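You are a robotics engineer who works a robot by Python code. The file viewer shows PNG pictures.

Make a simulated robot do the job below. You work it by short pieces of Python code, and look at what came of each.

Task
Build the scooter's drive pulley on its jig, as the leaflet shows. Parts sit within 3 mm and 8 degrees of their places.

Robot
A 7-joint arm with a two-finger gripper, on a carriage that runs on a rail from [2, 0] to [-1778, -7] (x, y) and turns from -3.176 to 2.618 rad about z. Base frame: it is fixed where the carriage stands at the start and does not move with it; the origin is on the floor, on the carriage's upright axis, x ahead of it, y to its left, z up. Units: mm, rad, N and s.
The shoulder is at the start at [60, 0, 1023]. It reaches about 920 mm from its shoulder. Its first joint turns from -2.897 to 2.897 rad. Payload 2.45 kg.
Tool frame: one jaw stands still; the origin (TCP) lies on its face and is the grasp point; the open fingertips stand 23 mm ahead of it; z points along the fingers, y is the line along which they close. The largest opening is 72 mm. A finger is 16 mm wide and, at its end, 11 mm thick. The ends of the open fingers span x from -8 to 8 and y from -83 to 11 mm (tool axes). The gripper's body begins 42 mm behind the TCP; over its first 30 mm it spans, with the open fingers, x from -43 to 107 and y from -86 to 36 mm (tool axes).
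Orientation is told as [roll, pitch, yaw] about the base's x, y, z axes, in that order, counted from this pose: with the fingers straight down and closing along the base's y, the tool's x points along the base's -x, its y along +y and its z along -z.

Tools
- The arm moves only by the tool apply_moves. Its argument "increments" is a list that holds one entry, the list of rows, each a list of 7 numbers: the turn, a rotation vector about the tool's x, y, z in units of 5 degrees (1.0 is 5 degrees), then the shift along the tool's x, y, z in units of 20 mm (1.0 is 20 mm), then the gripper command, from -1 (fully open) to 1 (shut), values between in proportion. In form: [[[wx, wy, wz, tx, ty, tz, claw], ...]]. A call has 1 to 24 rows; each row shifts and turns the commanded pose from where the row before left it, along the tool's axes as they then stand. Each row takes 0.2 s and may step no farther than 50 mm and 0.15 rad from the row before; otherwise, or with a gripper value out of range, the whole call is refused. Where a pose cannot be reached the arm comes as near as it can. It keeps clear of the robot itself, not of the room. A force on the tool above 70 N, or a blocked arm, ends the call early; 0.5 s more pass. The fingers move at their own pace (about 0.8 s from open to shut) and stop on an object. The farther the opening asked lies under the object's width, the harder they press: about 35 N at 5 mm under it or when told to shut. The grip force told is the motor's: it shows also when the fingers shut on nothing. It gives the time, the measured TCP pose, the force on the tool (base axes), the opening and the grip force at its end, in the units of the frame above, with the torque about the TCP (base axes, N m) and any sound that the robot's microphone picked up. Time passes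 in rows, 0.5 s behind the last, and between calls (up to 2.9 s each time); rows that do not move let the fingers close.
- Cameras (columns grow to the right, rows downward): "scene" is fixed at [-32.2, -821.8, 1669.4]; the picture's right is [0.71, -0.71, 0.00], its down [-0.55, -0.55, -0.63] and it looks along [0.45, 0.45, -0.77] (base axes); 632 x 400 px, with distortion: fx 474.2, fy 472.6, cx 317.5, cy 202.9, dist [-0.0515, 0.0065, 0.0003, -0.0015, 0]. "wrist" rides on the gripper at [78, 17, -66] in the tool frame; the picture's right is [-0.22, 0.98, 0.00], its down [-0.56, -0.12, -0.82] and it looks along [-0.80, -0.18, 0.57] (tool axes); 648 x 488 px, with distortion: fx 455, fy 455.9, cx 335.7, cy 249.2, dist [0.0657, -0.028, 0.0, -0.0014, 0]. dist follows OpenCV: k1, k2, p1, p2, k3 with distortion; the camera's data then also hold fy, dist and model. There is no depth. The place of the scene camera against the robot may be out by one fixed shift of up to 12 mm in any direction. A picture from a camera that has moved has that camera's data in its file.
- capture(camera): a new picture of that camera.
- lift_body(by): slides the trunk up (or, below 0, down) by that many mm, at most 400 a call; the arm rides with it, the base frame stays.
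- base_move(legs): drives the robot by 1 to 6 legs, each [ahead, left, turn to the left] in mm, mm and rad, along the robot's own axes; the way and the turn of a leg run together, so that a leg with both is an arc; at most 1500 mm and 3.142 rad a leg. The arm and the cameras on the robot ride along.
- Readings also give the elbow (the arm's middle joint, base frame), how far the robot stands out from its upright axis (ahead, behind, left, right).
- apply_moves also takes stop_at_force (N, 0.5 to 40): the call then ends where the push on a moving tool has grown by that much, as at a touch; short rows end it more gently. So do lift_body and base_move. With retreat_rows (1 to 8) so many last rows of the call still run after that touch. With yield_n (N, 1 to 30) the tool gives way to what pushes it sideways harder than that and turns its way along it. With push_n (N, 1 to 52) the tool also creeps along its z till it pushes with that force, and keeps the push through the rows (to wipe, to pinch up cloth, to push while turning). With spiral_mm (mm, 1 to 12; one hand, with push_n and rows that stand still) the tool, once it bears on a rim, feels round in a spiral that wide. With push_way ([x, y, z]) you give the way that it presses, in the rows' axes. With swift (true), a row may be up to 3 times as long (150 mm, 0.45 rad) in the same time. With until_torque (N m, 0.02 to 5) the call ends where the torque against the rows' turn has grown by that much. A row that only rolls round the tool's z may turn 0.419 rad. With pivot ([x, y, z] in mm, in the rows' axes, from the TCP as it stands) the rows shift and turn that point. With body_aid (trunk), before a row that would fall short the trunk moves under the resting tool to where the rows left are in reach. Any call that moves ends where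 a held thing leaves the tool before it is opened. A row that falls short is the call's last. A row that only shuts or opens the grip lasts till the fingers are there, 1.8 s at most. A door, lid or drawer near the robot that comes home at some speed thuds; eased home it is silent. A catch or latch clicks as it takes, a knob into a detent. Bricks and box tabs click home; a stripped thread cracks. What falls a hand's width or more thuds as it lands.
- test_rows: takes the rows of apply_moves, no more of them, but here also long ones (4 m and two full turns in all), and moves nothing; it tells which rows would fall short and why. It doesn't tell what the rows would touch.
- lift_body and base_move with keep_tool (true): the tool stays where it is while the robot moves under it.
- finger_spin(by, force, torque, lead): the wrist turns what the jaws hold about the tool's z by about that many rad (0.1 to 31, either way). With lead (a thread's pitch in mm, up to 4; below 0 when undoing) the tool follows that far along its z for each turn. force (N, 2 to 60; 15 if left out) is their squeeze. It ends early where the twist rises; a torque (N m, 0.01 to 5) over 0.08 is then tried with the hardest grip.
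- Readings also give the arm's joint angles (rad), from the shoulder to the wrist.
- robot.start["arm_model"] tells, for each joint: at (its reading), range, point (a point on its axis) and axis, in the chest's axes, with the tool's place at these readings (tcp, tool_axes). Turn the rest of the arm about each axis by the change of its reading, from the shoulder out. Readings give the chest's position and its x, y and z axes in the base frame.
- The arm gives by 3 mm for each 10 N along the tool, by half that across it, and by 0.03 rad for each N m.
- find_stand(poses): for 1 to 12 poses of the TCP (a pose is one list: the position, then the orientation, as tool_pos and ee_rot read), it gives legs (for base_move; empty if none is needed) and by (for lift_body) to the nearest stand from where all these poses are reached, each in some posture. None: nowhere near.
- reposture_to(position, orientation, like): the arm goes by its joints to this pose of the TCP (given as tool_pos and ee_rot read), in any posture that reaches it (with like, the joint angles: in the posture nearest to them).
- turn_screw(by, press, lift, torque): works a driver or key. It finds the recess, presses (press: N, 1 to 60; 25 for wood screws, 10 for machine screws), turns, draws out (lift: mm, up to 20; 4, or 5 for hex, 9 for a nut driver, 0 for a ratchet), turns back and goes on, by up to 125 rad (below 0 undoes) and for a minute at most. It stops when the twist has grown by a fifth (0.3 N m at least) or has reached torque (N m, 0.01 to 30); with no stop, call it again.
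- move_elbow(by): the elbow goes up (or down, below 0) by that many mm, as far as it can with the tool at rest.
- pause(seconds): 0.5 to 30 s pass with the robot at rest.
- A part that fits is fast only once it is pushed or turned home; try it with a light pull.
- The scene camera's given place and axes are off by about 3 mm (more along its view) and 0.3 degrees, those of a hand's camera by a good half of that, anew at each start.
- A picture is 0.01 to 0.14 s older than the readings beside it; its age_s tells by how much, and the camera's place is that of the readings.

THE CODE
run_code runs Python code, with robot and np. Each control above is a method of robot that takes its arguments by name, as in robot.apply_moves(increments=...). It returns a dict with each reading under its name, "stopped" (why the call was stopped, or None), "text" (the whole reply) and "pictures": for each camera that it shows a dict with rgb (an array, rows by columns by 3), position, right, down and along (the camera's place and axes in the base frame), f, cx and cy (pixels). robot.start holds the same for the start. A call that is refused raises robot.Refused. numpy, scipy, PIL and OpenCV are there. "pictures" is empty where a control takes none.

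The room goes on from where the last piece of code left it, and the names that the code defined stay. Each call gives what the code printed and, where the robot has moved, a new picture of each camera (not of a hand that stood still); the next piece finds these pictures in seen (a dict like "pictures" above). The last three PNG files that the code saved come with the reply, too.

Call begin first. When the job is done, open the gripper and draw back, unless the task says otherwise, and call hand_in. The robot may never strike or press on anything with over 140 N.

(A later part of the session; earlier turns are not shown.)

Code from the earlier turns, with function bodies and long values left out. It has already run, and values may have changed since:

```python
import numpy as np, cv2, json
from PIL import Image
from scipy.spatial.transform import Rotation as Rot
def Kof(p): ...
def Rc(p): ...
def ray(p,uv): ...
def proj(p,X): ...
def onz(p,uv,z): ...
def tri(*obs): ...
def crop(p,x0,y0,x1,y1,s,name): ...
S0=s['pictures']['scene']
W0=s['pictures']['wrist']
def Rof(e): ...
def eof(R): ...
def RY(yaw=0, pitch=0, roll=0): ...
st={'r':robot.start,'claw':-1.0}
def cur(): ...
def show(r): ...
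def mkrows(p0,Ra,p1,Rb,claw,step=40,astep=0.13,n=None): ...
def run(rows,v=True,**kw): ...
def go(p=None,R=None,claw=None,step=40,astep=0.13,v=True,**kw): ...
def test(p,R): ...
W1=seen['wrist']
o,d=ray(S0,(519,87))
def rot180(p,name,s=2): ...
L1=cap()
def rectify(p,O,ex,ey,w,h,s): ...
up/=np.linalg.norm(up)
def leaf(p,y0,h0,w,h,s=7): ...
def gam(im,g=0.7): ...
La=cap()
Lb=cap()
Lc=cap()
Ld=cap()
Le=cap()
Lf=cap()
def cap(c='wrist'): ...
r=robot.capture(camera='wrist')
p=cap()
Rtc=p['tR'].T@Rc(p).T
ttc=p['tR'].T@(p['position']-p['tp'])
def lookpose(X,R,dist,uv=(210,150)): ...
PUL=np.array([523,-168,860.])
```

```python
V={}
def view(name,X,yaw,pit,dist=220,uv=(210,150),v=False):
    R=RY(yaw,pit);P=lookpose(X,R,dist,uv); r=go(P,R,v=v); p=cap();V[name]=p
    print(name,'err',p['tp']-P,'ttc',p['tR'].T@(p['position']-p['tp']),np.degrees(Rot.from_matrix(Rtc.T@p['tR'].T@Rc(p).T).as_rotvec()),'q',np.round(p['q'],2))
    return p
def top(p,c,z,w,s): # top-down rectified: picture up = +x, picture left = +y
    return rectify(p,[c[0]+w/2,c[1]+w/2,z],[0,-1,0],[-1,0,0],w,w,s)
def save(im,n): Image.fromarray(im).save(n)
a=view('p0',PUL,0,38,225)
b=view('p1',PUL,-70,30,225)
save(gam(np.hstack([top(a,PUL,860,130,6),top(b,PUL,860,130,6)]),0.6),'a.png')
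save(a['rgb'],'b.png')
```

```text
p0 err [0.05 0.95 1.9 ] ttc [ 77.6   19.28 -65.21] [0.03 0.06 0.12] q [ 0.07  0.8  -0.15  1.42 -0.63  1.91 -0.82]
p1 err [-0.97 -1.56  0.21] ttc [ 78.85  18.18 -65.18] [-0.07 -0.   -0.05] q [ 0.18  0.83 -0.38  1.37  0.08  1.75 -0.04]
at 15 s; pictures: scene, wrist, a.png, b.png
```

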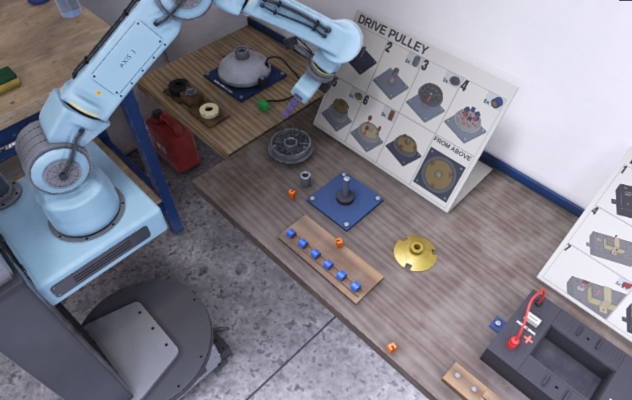

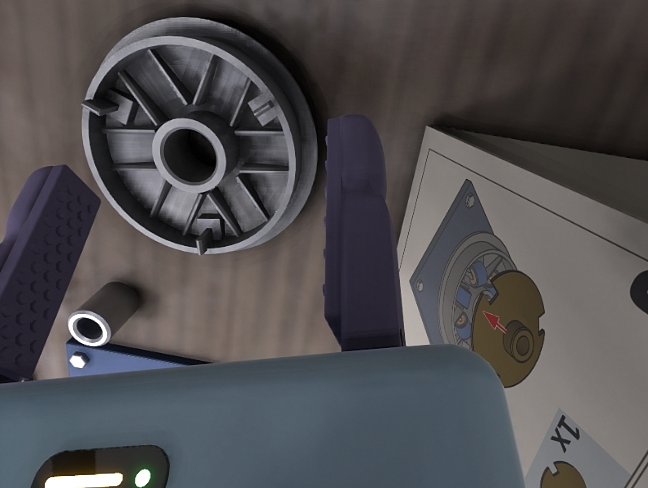

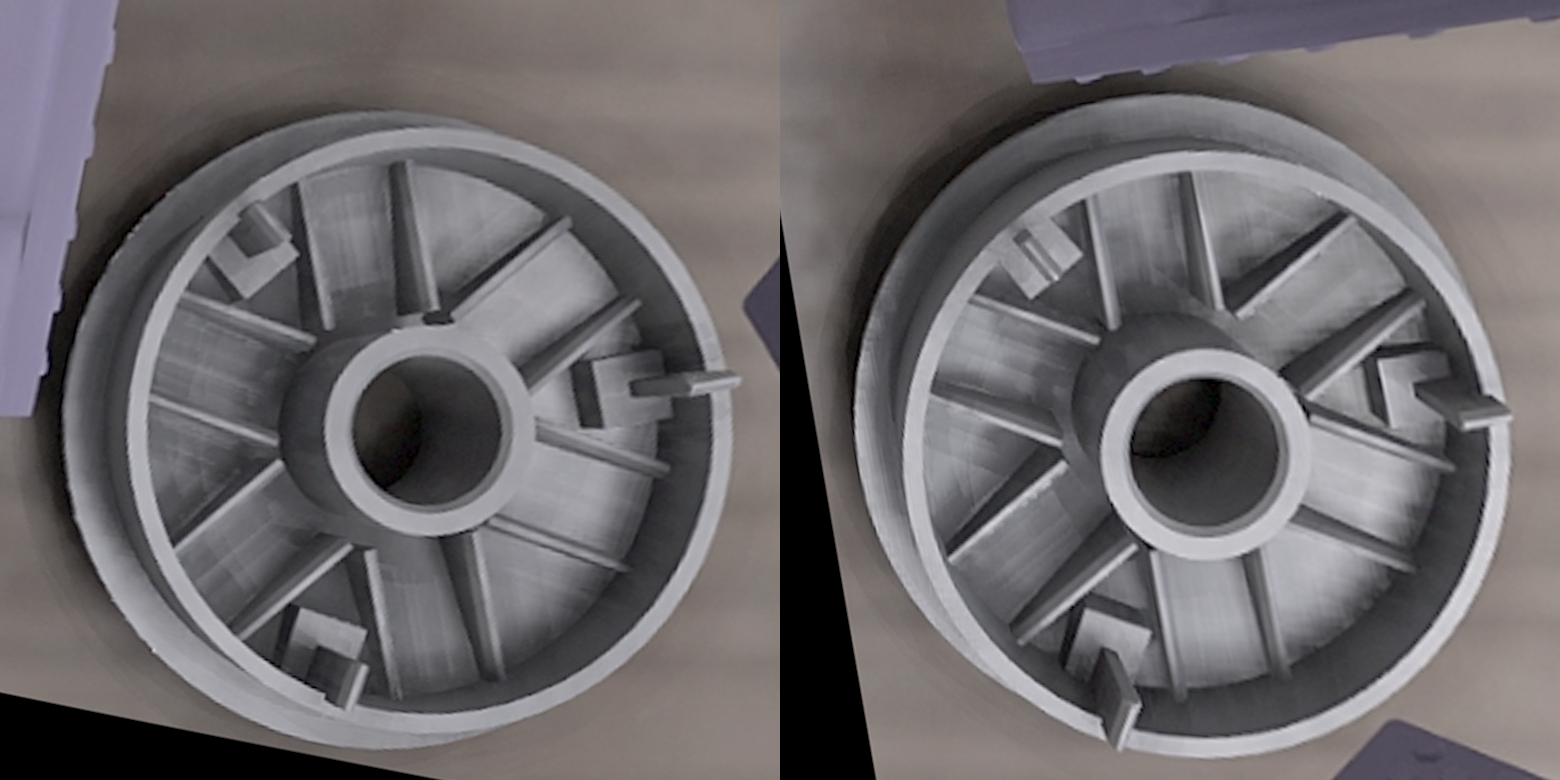

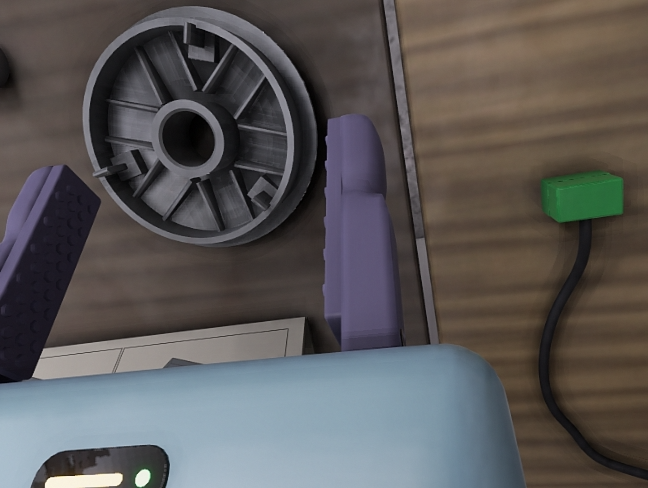

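```python
c=view('p2',PUL,-130,30,225)
view('p1b',PUL,-50,10,240,(210,130))
d=view('p3',PUL,60,25,225)
JIG=np.array([496,-378,870.]);BUSH=np.array([468,-278,855.])
go(cur()[0]+[0,0,50],v=False)
e=view('j0',JIG,60,20,260,(210,130))
f=view('j1',JIG,0,20,260,(210,130))
g=view('j2',JIG,-60,20,260,(210,130))
h=view('j3',JIG,-120,25,260,(210,130))
def grid(ims,n,name,s=1):
    while len(ims)%n: ims=ims+[ims[0]*0]
    G=np.vstack([np.hstack(ims[i:i+n]) for i in range(0,len(ims),n)])
    Image.fromarray(G).resize((int(G.shape[1]*s),int(G.shape[0]*s)),Image.BICUBIC).save(name)
grid([V[k]['rgb'] for k in ['p2','p1b','p3']],2,'a.png')
grid([V[k]['rgb'] for k in ['j0','j1','j2','j3']],2,'b.png')
```

```text
p2 err [-0.04  0.53  0.01] ttc [ 78.88  16.38 -64.97] [-0.07  0.02 -0.13] q [ 0.11  0.76 -0.68  1.67  0.73  1.37  0.58]
p1b err [ 0.03  1.58 -0.21] ttc [ 78.    17.86 -66.91] [-0.02  0.08 -0.01] q [-0.11  0.64 -0.49  1.67  0.08  1.27 -0.05]
p3 err [ 0.86 -0.03 -1.36] ttc [ 76.06  17.94 -66.32] [-0.13  0.17  0.2 ] q [-0.04  0.48 -0.27  2.03 -0.65  0.96 -1.21]
j0 err [ 1.67 -0.12 -1.5 ] ttc [ 76.29  16.53 -63.99] [-0.04  0.19  0.12] q [ 0.43  0.5  -0.31  1.81 -0.52  0.95 -1.81]
j1 err [-2.72 -1.79  1.2 ] ttc [ 76.04  17.98 -65.43] [-0.07  0.14  0.02] q [ 0.27  0.67 -0.46  1.52 -0.38  1.52 -1.14]
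j2 err [ 1.21  1.23 -1.1 ] ttc [ 79.72  18.89 -65.66] [-0.06  0.13  0.03] q [ 0.34  0.93 -0.61  1.07 -0.11  2.   -0.51]
j3 err [-0.09 -0.67  0.27] ttc [ 78.42  16.09 -63.96] [-0.06  0.15  0.05] q [ 0.49  1.06 -0.84  0.9   0.39  2.05  0.27]
at 32 s; pictures: scene, wrist, a.png, b.png
```

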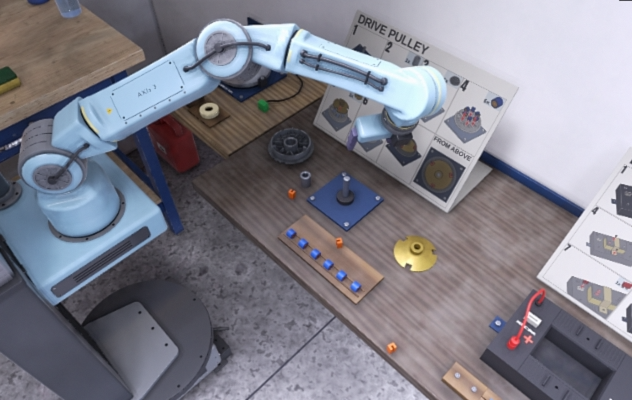

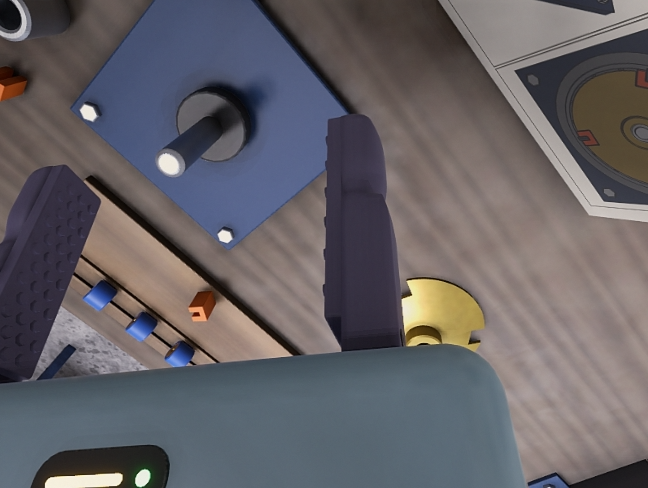

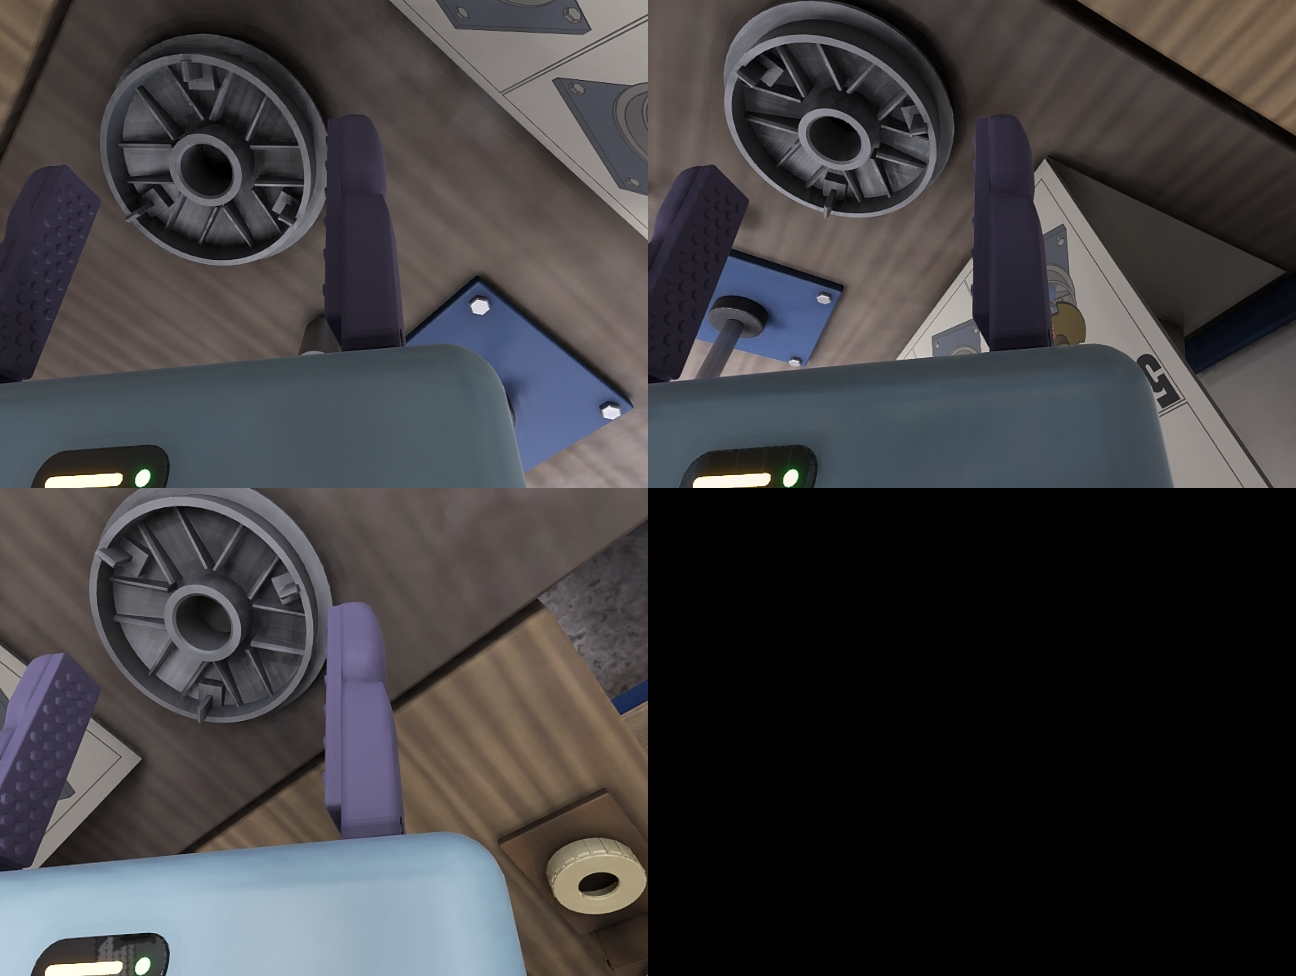

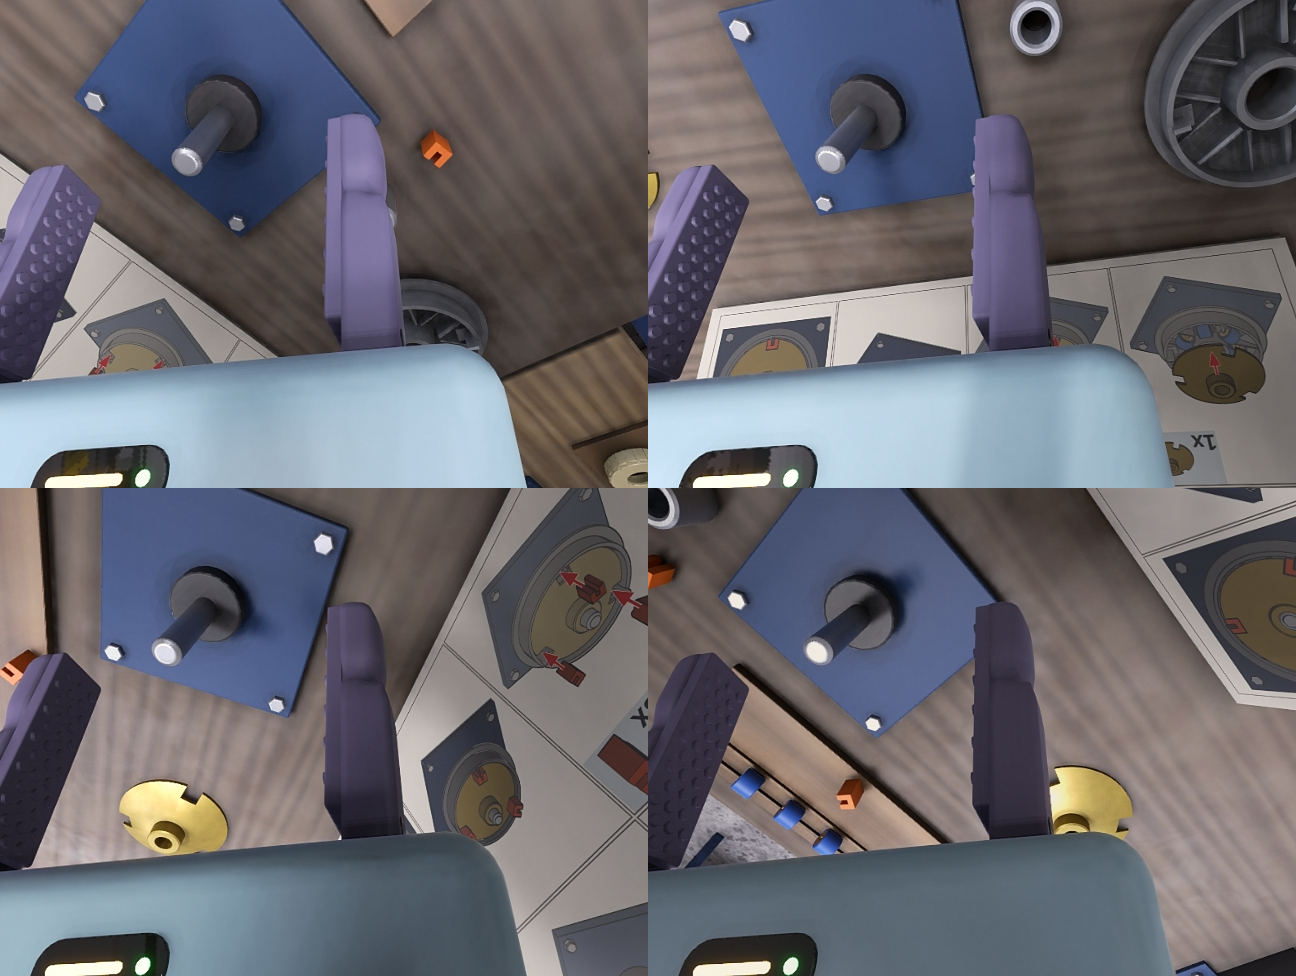

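```python
A=[];B=[]
allp=dict(V,La=La,Lb=Lb,Lc=Lc,Ld=Ld,Le=Le,Lf=Lf,L1=L1)
for k,p in allp.items():
    print(k,p['position']-p['tp']-p['tR']@[78,17,-66],np.degrees(Rot.from_matrix(Rc(p).T@Rtc.T@p['tR'].T).as_rotvec()),p['age_s'])
    A.append(np.hstack([p['tR'],np.eye(3)]));B.append(p['position']-p['tp'])
x=np.linalg.lstsq(np.vstack(A),np.hstack(B),rcond=None)[0];print(x,(np.vstack(A)@x-np.hstack(B)).std())
from scipy.ndimage import map_coordinates,gaussian_filter
from scipy.optimize import least_squares
# finger/body mask
def gmask(open_=True):
    m=np.zeros((488,648),'u1')
    cv2.fillPoly(m,[np.array([[0,378],[320,347],[320,113],[365,108],[390,150],[410,338],[480,345],[510,390],[530,488],[0,488]])],1)
    cv2.fillPoly(m,[np.array([[0,230],[28,165],[68,160],[106,198],[32,385],[0,385]])],1)
    return m
GM=gmask()
def circ(c,r,n=72,a0=0,a1=360):
    t=np.radians(np.linspace(a0,a1,n,endpoint=False));return np.array(c,float)+r*np.c_[np.cos(t),np.sin(t),0*t]
def overlay(p,curves,box,s,g=0.7):
    x0,y0,x1,y1=box; im=cv2.resize(gam(p['rgb'],g)[y0:y1,x0:x1],None,fx=s,fy=s,interpolation=cv2.INTER_CUBIC).copy()
    for i,C in enumerate(curves):
        uv=(proj(p,C)-[x0,y0]+0.5)*s-0.5
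        for u in uv:
            if abs(u).max()<1e4: cv2.circle(im,(int(round(u[0])),int(round(u[1]))),1,[(255,0,0),(0,255,0),(0,255,255),(255,255,0),(255,0,255)][i%5],-1)
    return im
print(tri((V['p0'],(188,138)),(V['p1'],(188,154)),(V['p2'],(204,170)),(V['p1b'],(184,139)),(V['p3'],(202,131))))
print(tri((V['j0'],(186,160)),(V['j1'],(181,160)),(V['j2'],(165,165)),(V['j3'],(170,164))))
```

```text
p0 [-0.15  2.28 -0.86] [ 0.09  0.   -0.1 ] 0.036
p1 [ 0.72  1.48 -0.29] [-0.07  0.02  0.06] 0.036
p2 [ 0.35  1.38 -0.45] [-0.01  0.07  0.14] 0.036
p1b [0.76 0.44 0.89] [ 0.   -0.05  0.07] 0.036
p3 [ 0.12  2.11 -0.54] [ 0.27  0.09 -0.08] 0.019
j0 [ 0.86  0.56 -2.48] [0.18 0.14 0.02] 0.036
j1 [ 1.65  0.96 -1.21] [ 0.11 -0.1   0.07] 0.019
j2 [0.76 2.45 0.27] [-0.01 -0.14  0.06] 0.036
j3 [-0.16  1.54 -1.67] [-0.15 -0.08  0.04] 0.036
Traceback (most recent call last):
  File "code9", line 5, in <module>
    print(k,p['position']-p['tp']-p['tR']@[78,17,-66],np.degrees(Rot.from_matrix(Rc(p).T@Rtc.T@p['tR'].T).as_rotvec()),p['age_s'])
                          ~^^^^^^
KeyError: 'tp'
at 32 s; pictures: none, as the robot has not moved
```

```python
A=[];B=[]
for k,p in V.items():
    A.append(np.hstack([p['tR'],np.eye(3)]));B.append(p['position']-p['tp'])
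x=np.linalg.lstsq(np.vstack(A),np.hstack(B),rcond=None)[0];print(x,(np.vstack(A)@x-np.hstack(B)).std())
from scipy.ndimage import map_coordinates,gaussian_filter
from scipy.optimize import least_squares
def gmask(open_=True):
    m=np.zeros((488,648),'u1')
    cv2.fillPoly(m,[np.array([[0,378],[320,347],[320,113],[365,108],[390,150],[410,338],[480,345],[510,390],[530,488],[0,488]])],1)
    cv2.fillPoly(m,[np.array([[0,230],[28,165],[68,160],[106,198],[32,385],[0,385]])],1)
    return m
GM=gmask()
def circ(c,r,n=72,a0=0,a1=360):
    t=np.radians(np.linspace(a0,a1,n,endpoint=False));return np.array(c,float)+r*np.c_[np.cos(t),np.sin(t),0*t]
def overlay(p,curves,box,s,g=0.7):
    x0,y0,x1,y1=box; im=cv2.resize(gam(p['rgb'],g)[y0:y1,x0:x1],None,fx=s,fy=s,interpolation=cv2.INTER_CUBIC).copy()
    for i,C in enumerate(curves):
        uv=(proj(p,C)-[x0,y0]+0.5)*s-0.5
        for u in uv:
            if abs(u).max()<1e4: cv2.circle(im,(int(round(u[0])),int(round(u[1]))),1,[(255,0,0),(0,255,0),(0,255,255),(255,255,0),(255,0,255)][i%5],-1)
    return im
X,e=tri((V['p0'],(188,138)),(V['p1'],(188,154)),(V['p2'],(204,170)),(V['p1b'],(184,139)),(V['p3'],(202,131)));print(X,e)
X2,e=tri((V['j0'],(186,160)),(V['j1'],(181,160)),(V['j2'],(165,165)),(V['j3'],(170,164)));print(X2,e)
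grid([overlay(V[k],[circ(X,12.5),circ(X,16.5),circ(X,45),circ(X,48)],(70,0,340,270),3) for k in ['p0','p1','p2','p1b']],2,'a.png')
```

```text
[ 76.78  16.99 -63.71   0.46   1.52   1.86] 0.713140857780283
[ 515.68 -170.98  868.82] [1.11, 0.93, 0.78, 1.27, 1.58]
[ 491.82 -377.26  914.93] [0.41, 0.79, 0.54, 0.08]
at 32 s; pictures: a.png
```

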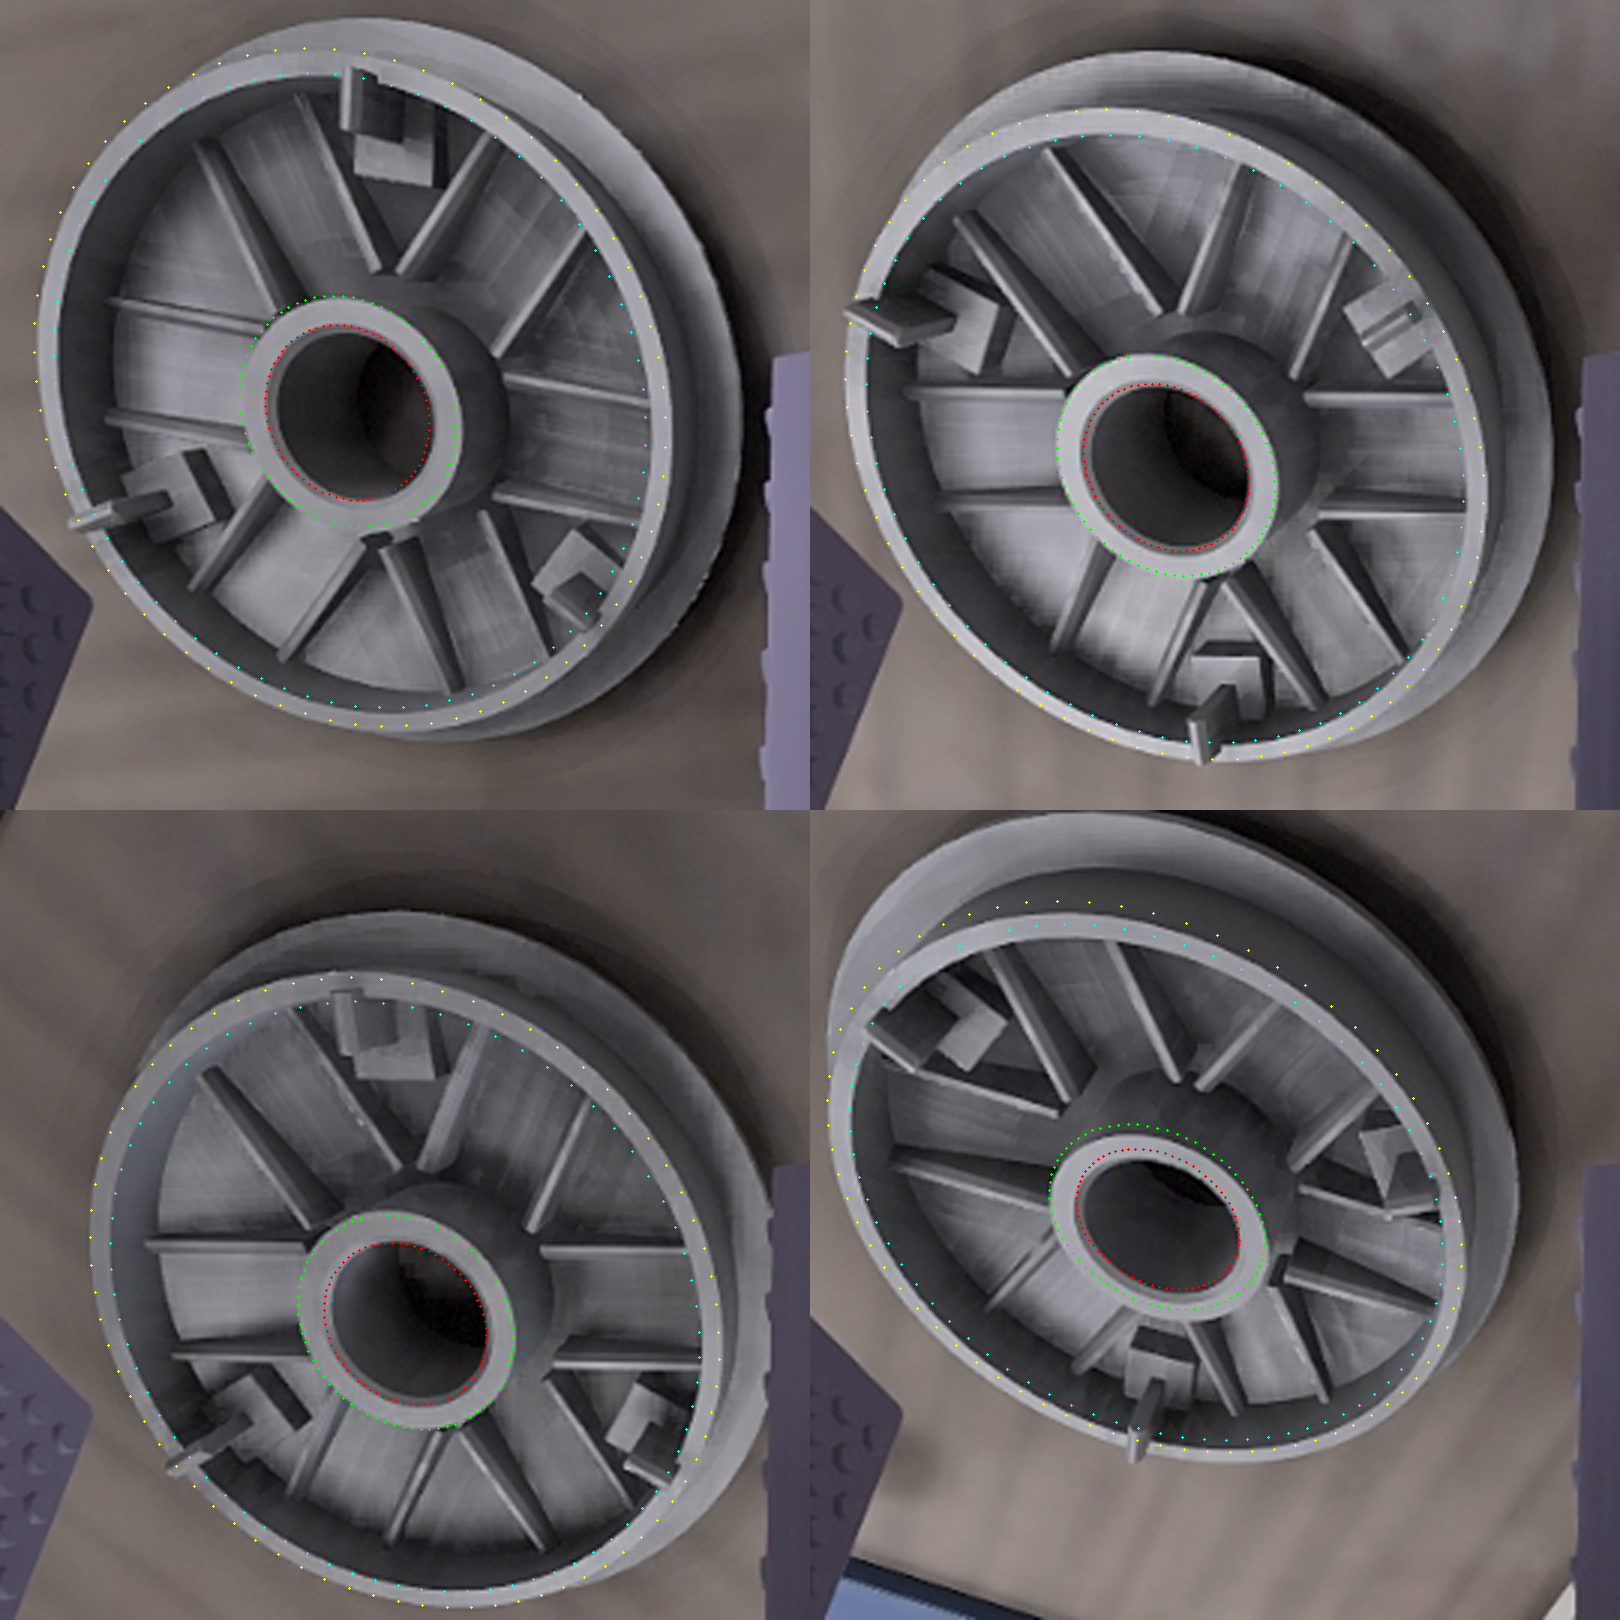

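```python
def gray(p,ch=None):
    im=p['rgb'].astype(float)
    return im.mean(2) if ch is None else im@np.array(ch,float)
def edges(p,C,N,pol=0,k=4,ch=None,thr=4,mask=GM,sig=0.6):
    g=gaussian_filter(gray(p,ch),sig); C=np.array(C);
    T=np.gradient(C,axis=0) if len(C)>2 else None
    uv=proj(p,C); un=proj(p,C+0.3*np.array(N))-uv; ut=proj(p,C+0.3*T/np.linalg.norm(T,axis=1)[:,None])-uv
    n=np.c_[ut[:,1],-ut[:,0]];n/=np.linalg.norm(n,axis=1)[:,None];n*=np.sign((n*un).sum(1))[:,None]
    ts=np.arange(-k,k+.01,0.1);out=[];idx=[]
    for i,(u,m) in enumerate(zip(uv,n)):
        if not(k+1<u[0]<g.shape[1]-k-2 and k+1<u[1]<g.shape[0]-k-2):continue
        if mask is not None and mask[int(u[1]),int(u[0])]:continue
        P=u+ts[:,None]*m
        d=(map_coordinates(g,[P[:,1]+.5*m[1],P[:,0]+.5*m[0]],order=1)-map_coordinates(g,[P[:,1]-.5*m[1],P[:,0]-.5*m[0]],order=1))
        d=abs(d) if pol==0 else d*pol
        j=d.argmax()
        if d[j]<thr or j<3 or j>len(ts)-4: continue
        lo=max(0,j-8);hi=min(len(ts),j+9);w=np.clip(d[lo:hi]-0.6*d[j],0,None)
        out.append(u+m*(w@ts[lo:hi])/w.sum());idx.append(i)
    return np.array(out).reshape(-1,2)
def cedges(p,c,r,pol=0,k=4,n=90,a0=0,a1=360,**kw):
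    C=circ(c,r,n,a0,a1);return edges(p,C,(C-c)/r,pol,k,**kw)
def und(p,uv):
    n=cv2.undistortPoints(np.array(uv,float).reshape(-1,1,2),Kof(p),np.array(p['dist'],float))[:,0];return np.c_[n,np.ones(len(n))]
def bz(p,uv,z):
    d=und(p,uv)@Rc(p);o=np.array(p['position']);return o+d*((z-o[2])/d[:,2])[:,None]
def fitc(P,r=None):
    f=lambda x:np.hypot(P[:,0]-x[0],P[:,1]-x[1])-(x[2] if r is None else r)
    c=P[:,:2].mean(0);x0=[c[0],c[1],np.hypot(*(P[:,:2]-c).T).mean()]
    o=least_squares(f,x0,loss='soft_l1',f_scale=0.15);return o.x,np.median(abs(o.fun))
E={}
for k,u in [('p0',(188,138)),('p1',(188,154)),('p2',(204,170)),('p1b',(184,139)),('p3',(202,131))]:
    p=V[k];c=onz(p,u,869)
    for it in range(2):
        e=cedges(p,c,16.7,-1,4);x,m=fitc(bz(p,e,869));c=np.array([x[0],x[1],869])
    E[k]={}
    for nm,r,pol in [('ho',16.7,-1),('hi',13,1),('ri',45,1),('ro',48,-1)]:
        e=cedges(p,c,r,pol,3,n=120);x,m=fitc(bz(p,e,869));E[k][nm]=e;print(k,nm,len(e),x,round(m,2))
```

```text
p0 ho 99 [ 516.41 -170.38   16.77] 0.03
p0 hi 100 [ 515.95 -170.66   12.75] 0.15
p0 ri 116 [ 516.38 -170.36   45.2 ] 0.04
p0 ro 119 [ 516.4  -170.34   48.22] 0.04
p1 ho 120 [ 515.94 -171.03   16.78] 0.04
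p1 hi 119 [ 515.69 -171.4    12.91] 0.16
p1 ri 111 [ 515.95 -171.02   45.24] 0.04
p1 ro 116 [ 515.94 -171.02   48.29] 0.04
p2 ho 115 [ 516.21 -170.91   16.75] 0.04
p2 hi 105 [ 515.88 -171.33   12.83] 0.13
p2 ri 115 [ 516.22 -170.91   45.2 ] 0.04
p2 ro 119 [ 516.22 -170.93   48.23] 0.03
p1b ho 120 [ 516.51 -172.7    16.84] 0.05
p1b hi 105 [ 515.96 -172.67   12.83] 0.19
p1b ri 116 [ 516.49 -172.65   45.36] 0.04
p1b ro 119 [ 516.5  -172.64   48.41] 0.05
p3 ho 108 [ 517.23 -170.95   16.7 ] 0.03
p3 hi 76 [ 516.85 -171.55   12.61] 0.06
p3 ri 117 [ 517.21 -170.96   45.06] 0.03
p3 ro 120 [ 517.22 -170.96   48.07] 0.04
at 32 s; pictures: none, as the robot has not moved
```

```python
print(tri((V['j0'],(224,116)),(V['j1'],(218,117)),(V['j2'],(206,121)),(V['j3'],(210,123))))
print(tri((V['j0'],(95,101)),(V['j1'],(176,204)),(V['j2'],(277,217))))
print(tri((V['j0'],(236,223)),(V['j2'],(323,56)),(V['p2'],(480,305))))
print(tri((V['j1'],(92,30)),(V['j2'],(113,164)),(V['j3'],(225,235))))
print(tri((V['j0'],(75,97)),(V['j1'],(171,216)),(V['j2'],(290,228))))
c=np.array([491.8,-377.3,0])
grid([overlay(V[k],[circ(c+[0,0,915],7.5),circ(c+[0,0,853],20),circ(c+[0,0,915],5)],(130,50,290,210),5) for k in ['j0','j1','j2','j3']],2,'a.png')
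```

```text
(array([ 492.4 , -376.32,  857.3 ]), [1.39, 1.48, 0.48, 1.68])
(array([ 543.87, -427.8 ,  849.78]), [0.74, 0.82, 0.22])
(array([ 543.23, -324.69,  848.21]), [0.95, 0.53, 1.24])
(array([ 441.16, -428.02,  850.14]), [0.59, 0.8, 0.34])
(array([ 554.12, -437.16,  844.7 ]), [0.81, 1.56, 0.89])
at 32 s; pictures: a.png
```

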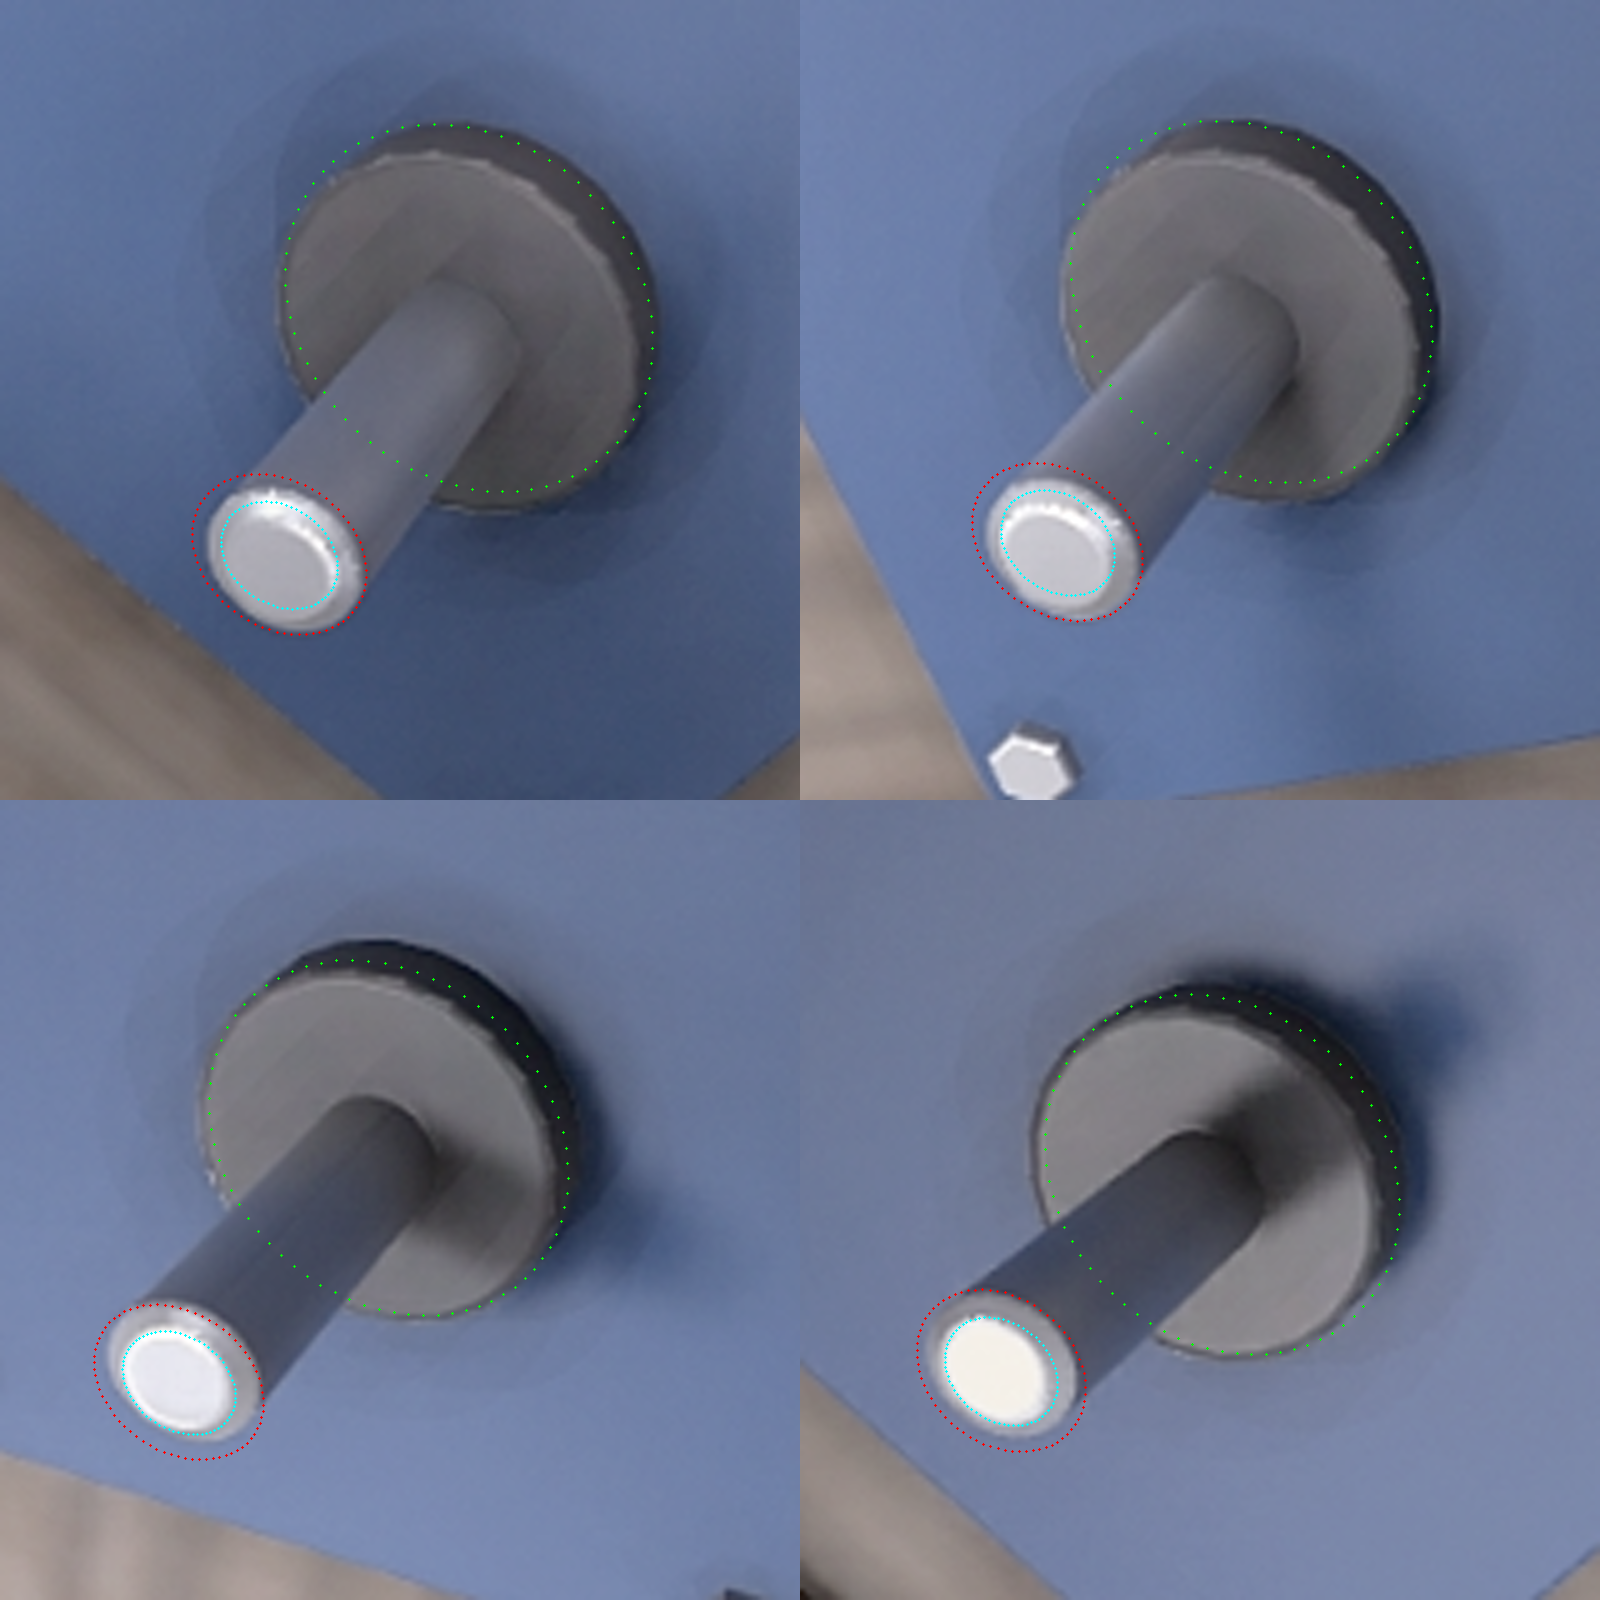

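```python
def ledges(p,A,B,N,pol=0,k=4,n=40,**kw):
    C=np.linspace(A,B,n);return edges(p,C,np.tile(N,(n,1)),pol,k,**kw)
JC=np.array([492.2,-376.6]);
def vis_mask_post(p):
    m=GM.copy();pts=np.vstack([proj(p,circ([*JC,916],10)),proj(p,circ([*JC,850],10))]).astype('i4');cv2.fillConvexPoly(m,cv2.convexHull(pts),1);return m
for k,u in [('j0',(186.5,161.5)),('j1',(182,159.5)),('j2',(166.5,164)),('j3',(170.5,162.5))]:
    p=V[k];c=onz(p,u,914)
    for it in range(2):
        e=cedges(p,c,6.7,-1,2.5);x,m=fitc(bz(p,e,914));c=np.array([x[0],x[1],914])
    E[k]={'pt':e};print(k,x,m,len(e))
for k in ['j0','j1','j2','j3','p2','p1b']:
    p=V[k];E.setdefault(k,{})
    for nm,N in [('x+',(1,0)),('x-',(-1,0)),('y+',(0,1)),('y-',(0,-1))]:
        N=np.array(N,float);T=np.array([-N[1],N[0]]);mid=JC+N*61
        # only edges whose side face is hidden from the camera (true silhouette of the top face)
        if (p['position'][:2]-mid)@N>-3: continue
        e=ledges(p,[*(mid-T*55),845.5],[*(mid+T*55),845.5],[*N,0],1,5,ch=[1,0,-1],mask=vis_mask_post(p),thr=6)
        if len(e)>8:
            P=bz(p,e,845.5);d=(P[:,:2]-JC)@N;ok=abs(d-np.median(d))<0.7;E[k][nm]=e[ok];print(k,nm,ok.sum(),np.median(d).round(2),d[ok].std().round(2))
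def campose(p,h,mode,dp=None):
    if mode==0: Rw=Rc(p).T;o=np.array(p['position'],float)
    else: Rw=p['tR']@Rtc;o=p['tp']+p['tR']@[78,17,-66]
    o=o+Rw@h[:3];Rw=Rw@Rot.from_rotvec(np.radians(h[3:6])).as_matrix()
    if dp is not None: o=o+dp[:3];Rw=Rot.from_rotvec(np.radians(dp[3:])).as_matrix()@Rw
    return o,Rw
UE={k:{n:und(V[k],e) for n,e in E[k].items()} for k in E}
keys=list(E)
def resid(x,mode,sp,sa,det=False):
    h=x[:6];px,py,pz,pz2,rho,rri,rro,jx,jy,jz,jr,plz,hw,ang=x[6:20];out=[];D=x[20:].reshape(-1,6)
    for i,k in enumerate(keys):
        o,Rw=campose(V[k],h,mode,D[i])
        for n,u in UE[k].items():
            if n=='hi':continue
            d=u@Rw.T;z={'ho':pz,'ri':pz2,'ro':pz2,'pt':jz}.get(n,plz);P=o+d*((z-o[2])/d[:,2])[:,None]
            if n in('ho','ri','ro'): r=np.hypot(P[:,0]-px,P[:,1]-py)-{'ho':rho,'ri':rri,'ro':rro}[n]
            elif n=='pt': r=np.hypot(P[:,0]-jx,P[:,1]-jy)-jr
            else:
                a=np.radians({'x+':0,'y+':90,'x-':180,'y-':270}[n]+ang);r=(P[:,:2]-[jx,jy])@[np.cos(a),np.sin(a)]-hw
            out.append(r/0.2)
    if det: return np.concatenate(out)*0.2
    out+= [D[:,:3].ravel()/sp,D[:,3:].ravel()/sa,h[:3]/2.5,h[3:]/0.25]
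    return np.concatenate(out)
x0=np.r_[np.zeros(6),516.3,-171,869,869,16.75,45.2,48.2,492.2,-376.6,914,6.8,845.5,61,0,np.zeros(6*len(keys))]
for mode,sp,sa in [(0,0.02,0.005),(0,0.3,0.05),(1,0.02,0.005),(1,0.6,0.1)]:
    o=least_squares(resid,x0,args=(mode,sp,sa),loss='soft_l1');r=resid(o.x,mode,sp,sa,True)
    print(mode,sp,'cost',o.cost,'med',np.median(abs(r)),'h',o.x[:6],'\n',o.x[6:20]);
    if sp>0.1: print(o.x[20:].reshape(-1,6))
```

```text
j0 [ 492.49 -376.64    6.61] 0.05114544310400149 90
j1 [ 492.81 -377.56    6.52] 0.09577827699315744 83
j2 [ 491.96 -376.41    6.46] 0.12863086629941334 84
j3 [ 492.24 -377.03    6.17] 0.11040114667695988 73
j0 x+ 40 61.2 0.2
j0 y+ 25 61.01 0.13
j0 y- 22 60.84 0.11
j1 x+ 35 61.57 0.17
j1 y- 40 62.18 0.16
j2 x+ 36 60.92 0.17
j2 x- 32 61.64 0.16
j2 y- 40 61.25 0.15
j3 x- 40 61.65 0.19
j3 y+ 26 60.78 0.13
j3 y- 29 61.44 0.14
p2 y- 26 59.12 0.17
p1b x+ 39 61.06 0.18
p1b y- 16 61.51 0.3
0 0.02 cost 654.8295913188532 med 0.05591573026328511 h [ 0.89  0.89 -4.25 -0.11 -0.   -0.04] 
 [ 516.64 -170.92  871.56  871.53   16.92   45.61   48.67  492.24 -376.83
  916.3     6.56  847.72   61.61    0.28]
0 0.3 cost 399.36253251482475 med 0.04724736950549513 h [ 0.7   0.35 -3.17 -0.12  0.03 -0.11] 
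 [ 516.62 -171.1   870.8   870.78   16.89   45.54   48.59  492.65 -376.64
  915.62    6.53  847.37   61.36    0.34]
[[ 0.03 -0.94  0.04 -0.07 -0.01  0.  ]
 [ 0.13 -0.32 -0.09 -0.   -0.    0.01]
 [ 0.02  0.22  0.12 -0.01  0.01  0.01]
 [ 0.02  0.22 -0.32  0.03 -0.02  0.01]
 [-0.3  -0.09  0.75 -0.02  0.   -0.  ]
 [ 0.04  0.11  0.08 -0.01 -0.14 -0.04]
 [-0.08  0.43 -0.04 -0.01 -0.06  0.03]
 [ 0.16 -1.28 -0.68  0.05 -0.01  0.03]
 [-0.09  0.22  0.12  0.01 -0.09 -0.05]]
1 0.02 cost 738.6624683084013 med 0.05697440289113942 h [ 2.1  -0.88 -1.61 -0.24  0.01 -0.04] 
 [ 516.73 -172.57  867.82  867.83   17.     45.83   48.9   492.01 -378.09
  913.78    6.6   845.58   61.7     0.25]
1 0.6 cost 390.01504571647604 med 0.04642933631743418 h [ 1.09 -0.81 -0.17 -0.18  0.06  0.02] 
 [ 516.51 -172.78  868.58  868.57   16.84   45.41   48.46  492.02 -377.62
  913.6     6.52  845.44   61.29    0.2 ]
[[-0.15 -0.51 -0.38 -0.05  0.04 -0.01]
 [ 0.56 -0.64  0.15 -0.01  0.09  0.03]
 [ 0.11  0.07  0.18  0.04  0.06  0.08]
 [ 0.04 -0.26  0.59 -0.02  0.03  0.01]
 [-0.37  0.09  0.58  0.08  0.05  0.  ]
 [-0.1  -0.55 -1.45  0.04 -0.03 -0.12]
 [ 0.34  0.55 -0.31  0.02 -0.09  0.05]
 [ 0.19  0.53  0.47  0.08 -0.02  0.02]
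 [-0.77  0.88 -0.49 -0.02 -0.16 -0.08]]
at 32 s; pictures: none, as the robot has not moved
```

```python
st['p'],st['R']=cur()
LOG=[]
def mv(p=None,R=None,claw=None,step=40,astep=0.13,v=False,n=None,tail=0,**kw):
    if claw is not None: st['claw']=claw
    p1=st['p'].copy() if p is None else np.array(p,float);R1=st['R'] if R is None else R
    rows=mkrows(st['p'],st['R'],p1,R1,st['claw'],step,astep,n)+[[0,0,0,0,0,0,st['claw']]]*tail
    r=run(rows,v=v,**kw)
    if r['stopped'] or any(k in kw for k in ('push_n','yield_n','spiral_mm')): st['p'],st['R']=cur()
    else:
        st['p'],st['R']=p1,R1
        pm,Rm=cur();st['dp']=pm-p1;st['dr']=np.degrees(Rot.from_matrix(Rm@R1.T).as_rotvec());LOG.append(np.r_[p1,st['dp'],st['dr']])
        if np.linalg.norm(st['dp'])>4 or np.linalg.norm(st['dr'])>1.2: print('!! off',st['dp'],st['dr']);show(r)
    return r
def cap(c='wrist'):
    p=robot.capture(camera=c)['pictures'][c];rr=st['r']
    p['tp']=np.array(rr['tool_pos'],float);p['tR']=Rof(rr['ee_rot']);p['w']=rr['gripper_width'];p['q']=rr['joint angles'];p['cp']=st['p'].copy();p['cR']=st['R'].copy()
    return p
ttc=np.array([78,17,-66.])
def view(name,X,yaw,pit,dist=220,uv=(210,150),v=False):
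    R=RY(yaw,pit);P=lookpose(X,R,dist,uv); r=mv(P,R,v=v,tail=2); p=cap();V[name]=p
    print(name,'dp',st['dp'],'dr',st['dr'],'cam-cmd',p['position']-P-R@ttc,np.degrees(Rot.from_matrix(Rc(p).T@Rtc.T@R.T).as_rotvec()),'q',np.round(p['q'],2))
    return p
BUSH=np.array([464,-278,860.]);SL1=np.array([417,-283,850.]);mid=np.array([445,-280,855.])
view('b0',mid,-120,25,220);view('b1',mid,-60,20,220);view('b2',mid,0,25,220);view('b3',mid,60,20,220);view('b4',mid,0,0,220,(210,110))
grid([V[k]['rgb'] for k in ['b0','b1','b2','b3']],2,'a.png')
RB=np.array([345,-460,855.])
view('r0',RB+[0,60,0],0,30,220);view('r1',RB+[0,-60,0],0,30,220);view('r2',RB+[0,-60,0],-70,20,220);view('r3',RB+[0,60,0],-70,20,220)
grid([V[k]['rgb'] for k in ['r0','r1','r2','r3']],2,'b.png')
```

```text
b0 dp [-0.23  1.3  -1.89] dr [-0.12 -0.29 -0.12] cam-cmd [-0.65  2.24 -2.37] [-0.2  -0.38 -0.11] q [ 0.19  0.9  -0.92  1.61  0.6   1.66  0.14]
b1 dp [-2.05  1.54 -0.98] dr [-0.18 -0.04  0.2 ] cam-cmd [ 0.29  2.22 -1.48] [-0.15 -0.03  0.3 ] q [ 0.09  0.78 -0.71  1.64  0.15  1.54 -0.43]
b2 dp [-0.89 -1.42 -1.49] dr [-0.26 -0.02  0.06] cam-cmd [-0.69  2.18 -1.97] [-0.25 -0.16  0.22] q [ 0.04  0.65 -0.56  1.83 -0.26  1.31 -1.  ]
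b3 dp [-0.1   0.53 -0.18] dr [0.08 0.14 0.1 ] cam-cmd [-0.12  0.56 -0.98] [0.25 0.13 0.1 ] q [ 0.17  0.45 -0.45  2.16 -0.47  0.66 -1.55]
b4 dp [ 0.54  0.73 -0.67] dr [-0.11  0.23 -0.17] cam-cmd [ 0.94  2.53 -0.47] [-0.05  0.05 -0.21] q [ 0.21  0.43 -0.42  2.14  0.09  0.73 -1.01]
r0 dp [ 0.23 -1.22 -0.52] dr [-0.05  0.19  0.03] cam-cmd [ 0.78  1.38 -1.48] [0.04 0.04 0.02] q [ 0.3   0.68 -0.6   1.83 -0.38  1.28 -1.19]
r1 dp [-2.67 -1.42 -0.72] dr [ 0.05  0.08 -0.03] cam-cmd [-1.42  1.38 -1.58] [ 0.01  0.05 -0.05] q [ 0.53  0.85 -0.59  1.48 -0.42  1.43 -1.42]
r2 dp [ 0.62 -0.6   1.52] dr [-0.13 -0.16 -0.17] cam-cmd [-0.11  1.53 -0.58] [-0.34 -0.09 -0.08] q [ 0.65  1.02 -0.72  1.12 -0.    1.89 -0.71]
r3 dp [1.12 1.   0.72] dr [-0.13 -0.16 -0.11] cam-cmd [1.79 2.83 0.02] [-0.28 -0.22  0.12] q [ 0.36  0.83 -0.79  1.6   0.14  1.61 -0.61]
at 49 s; pictures: scene, wrist, a.png, b.png
```

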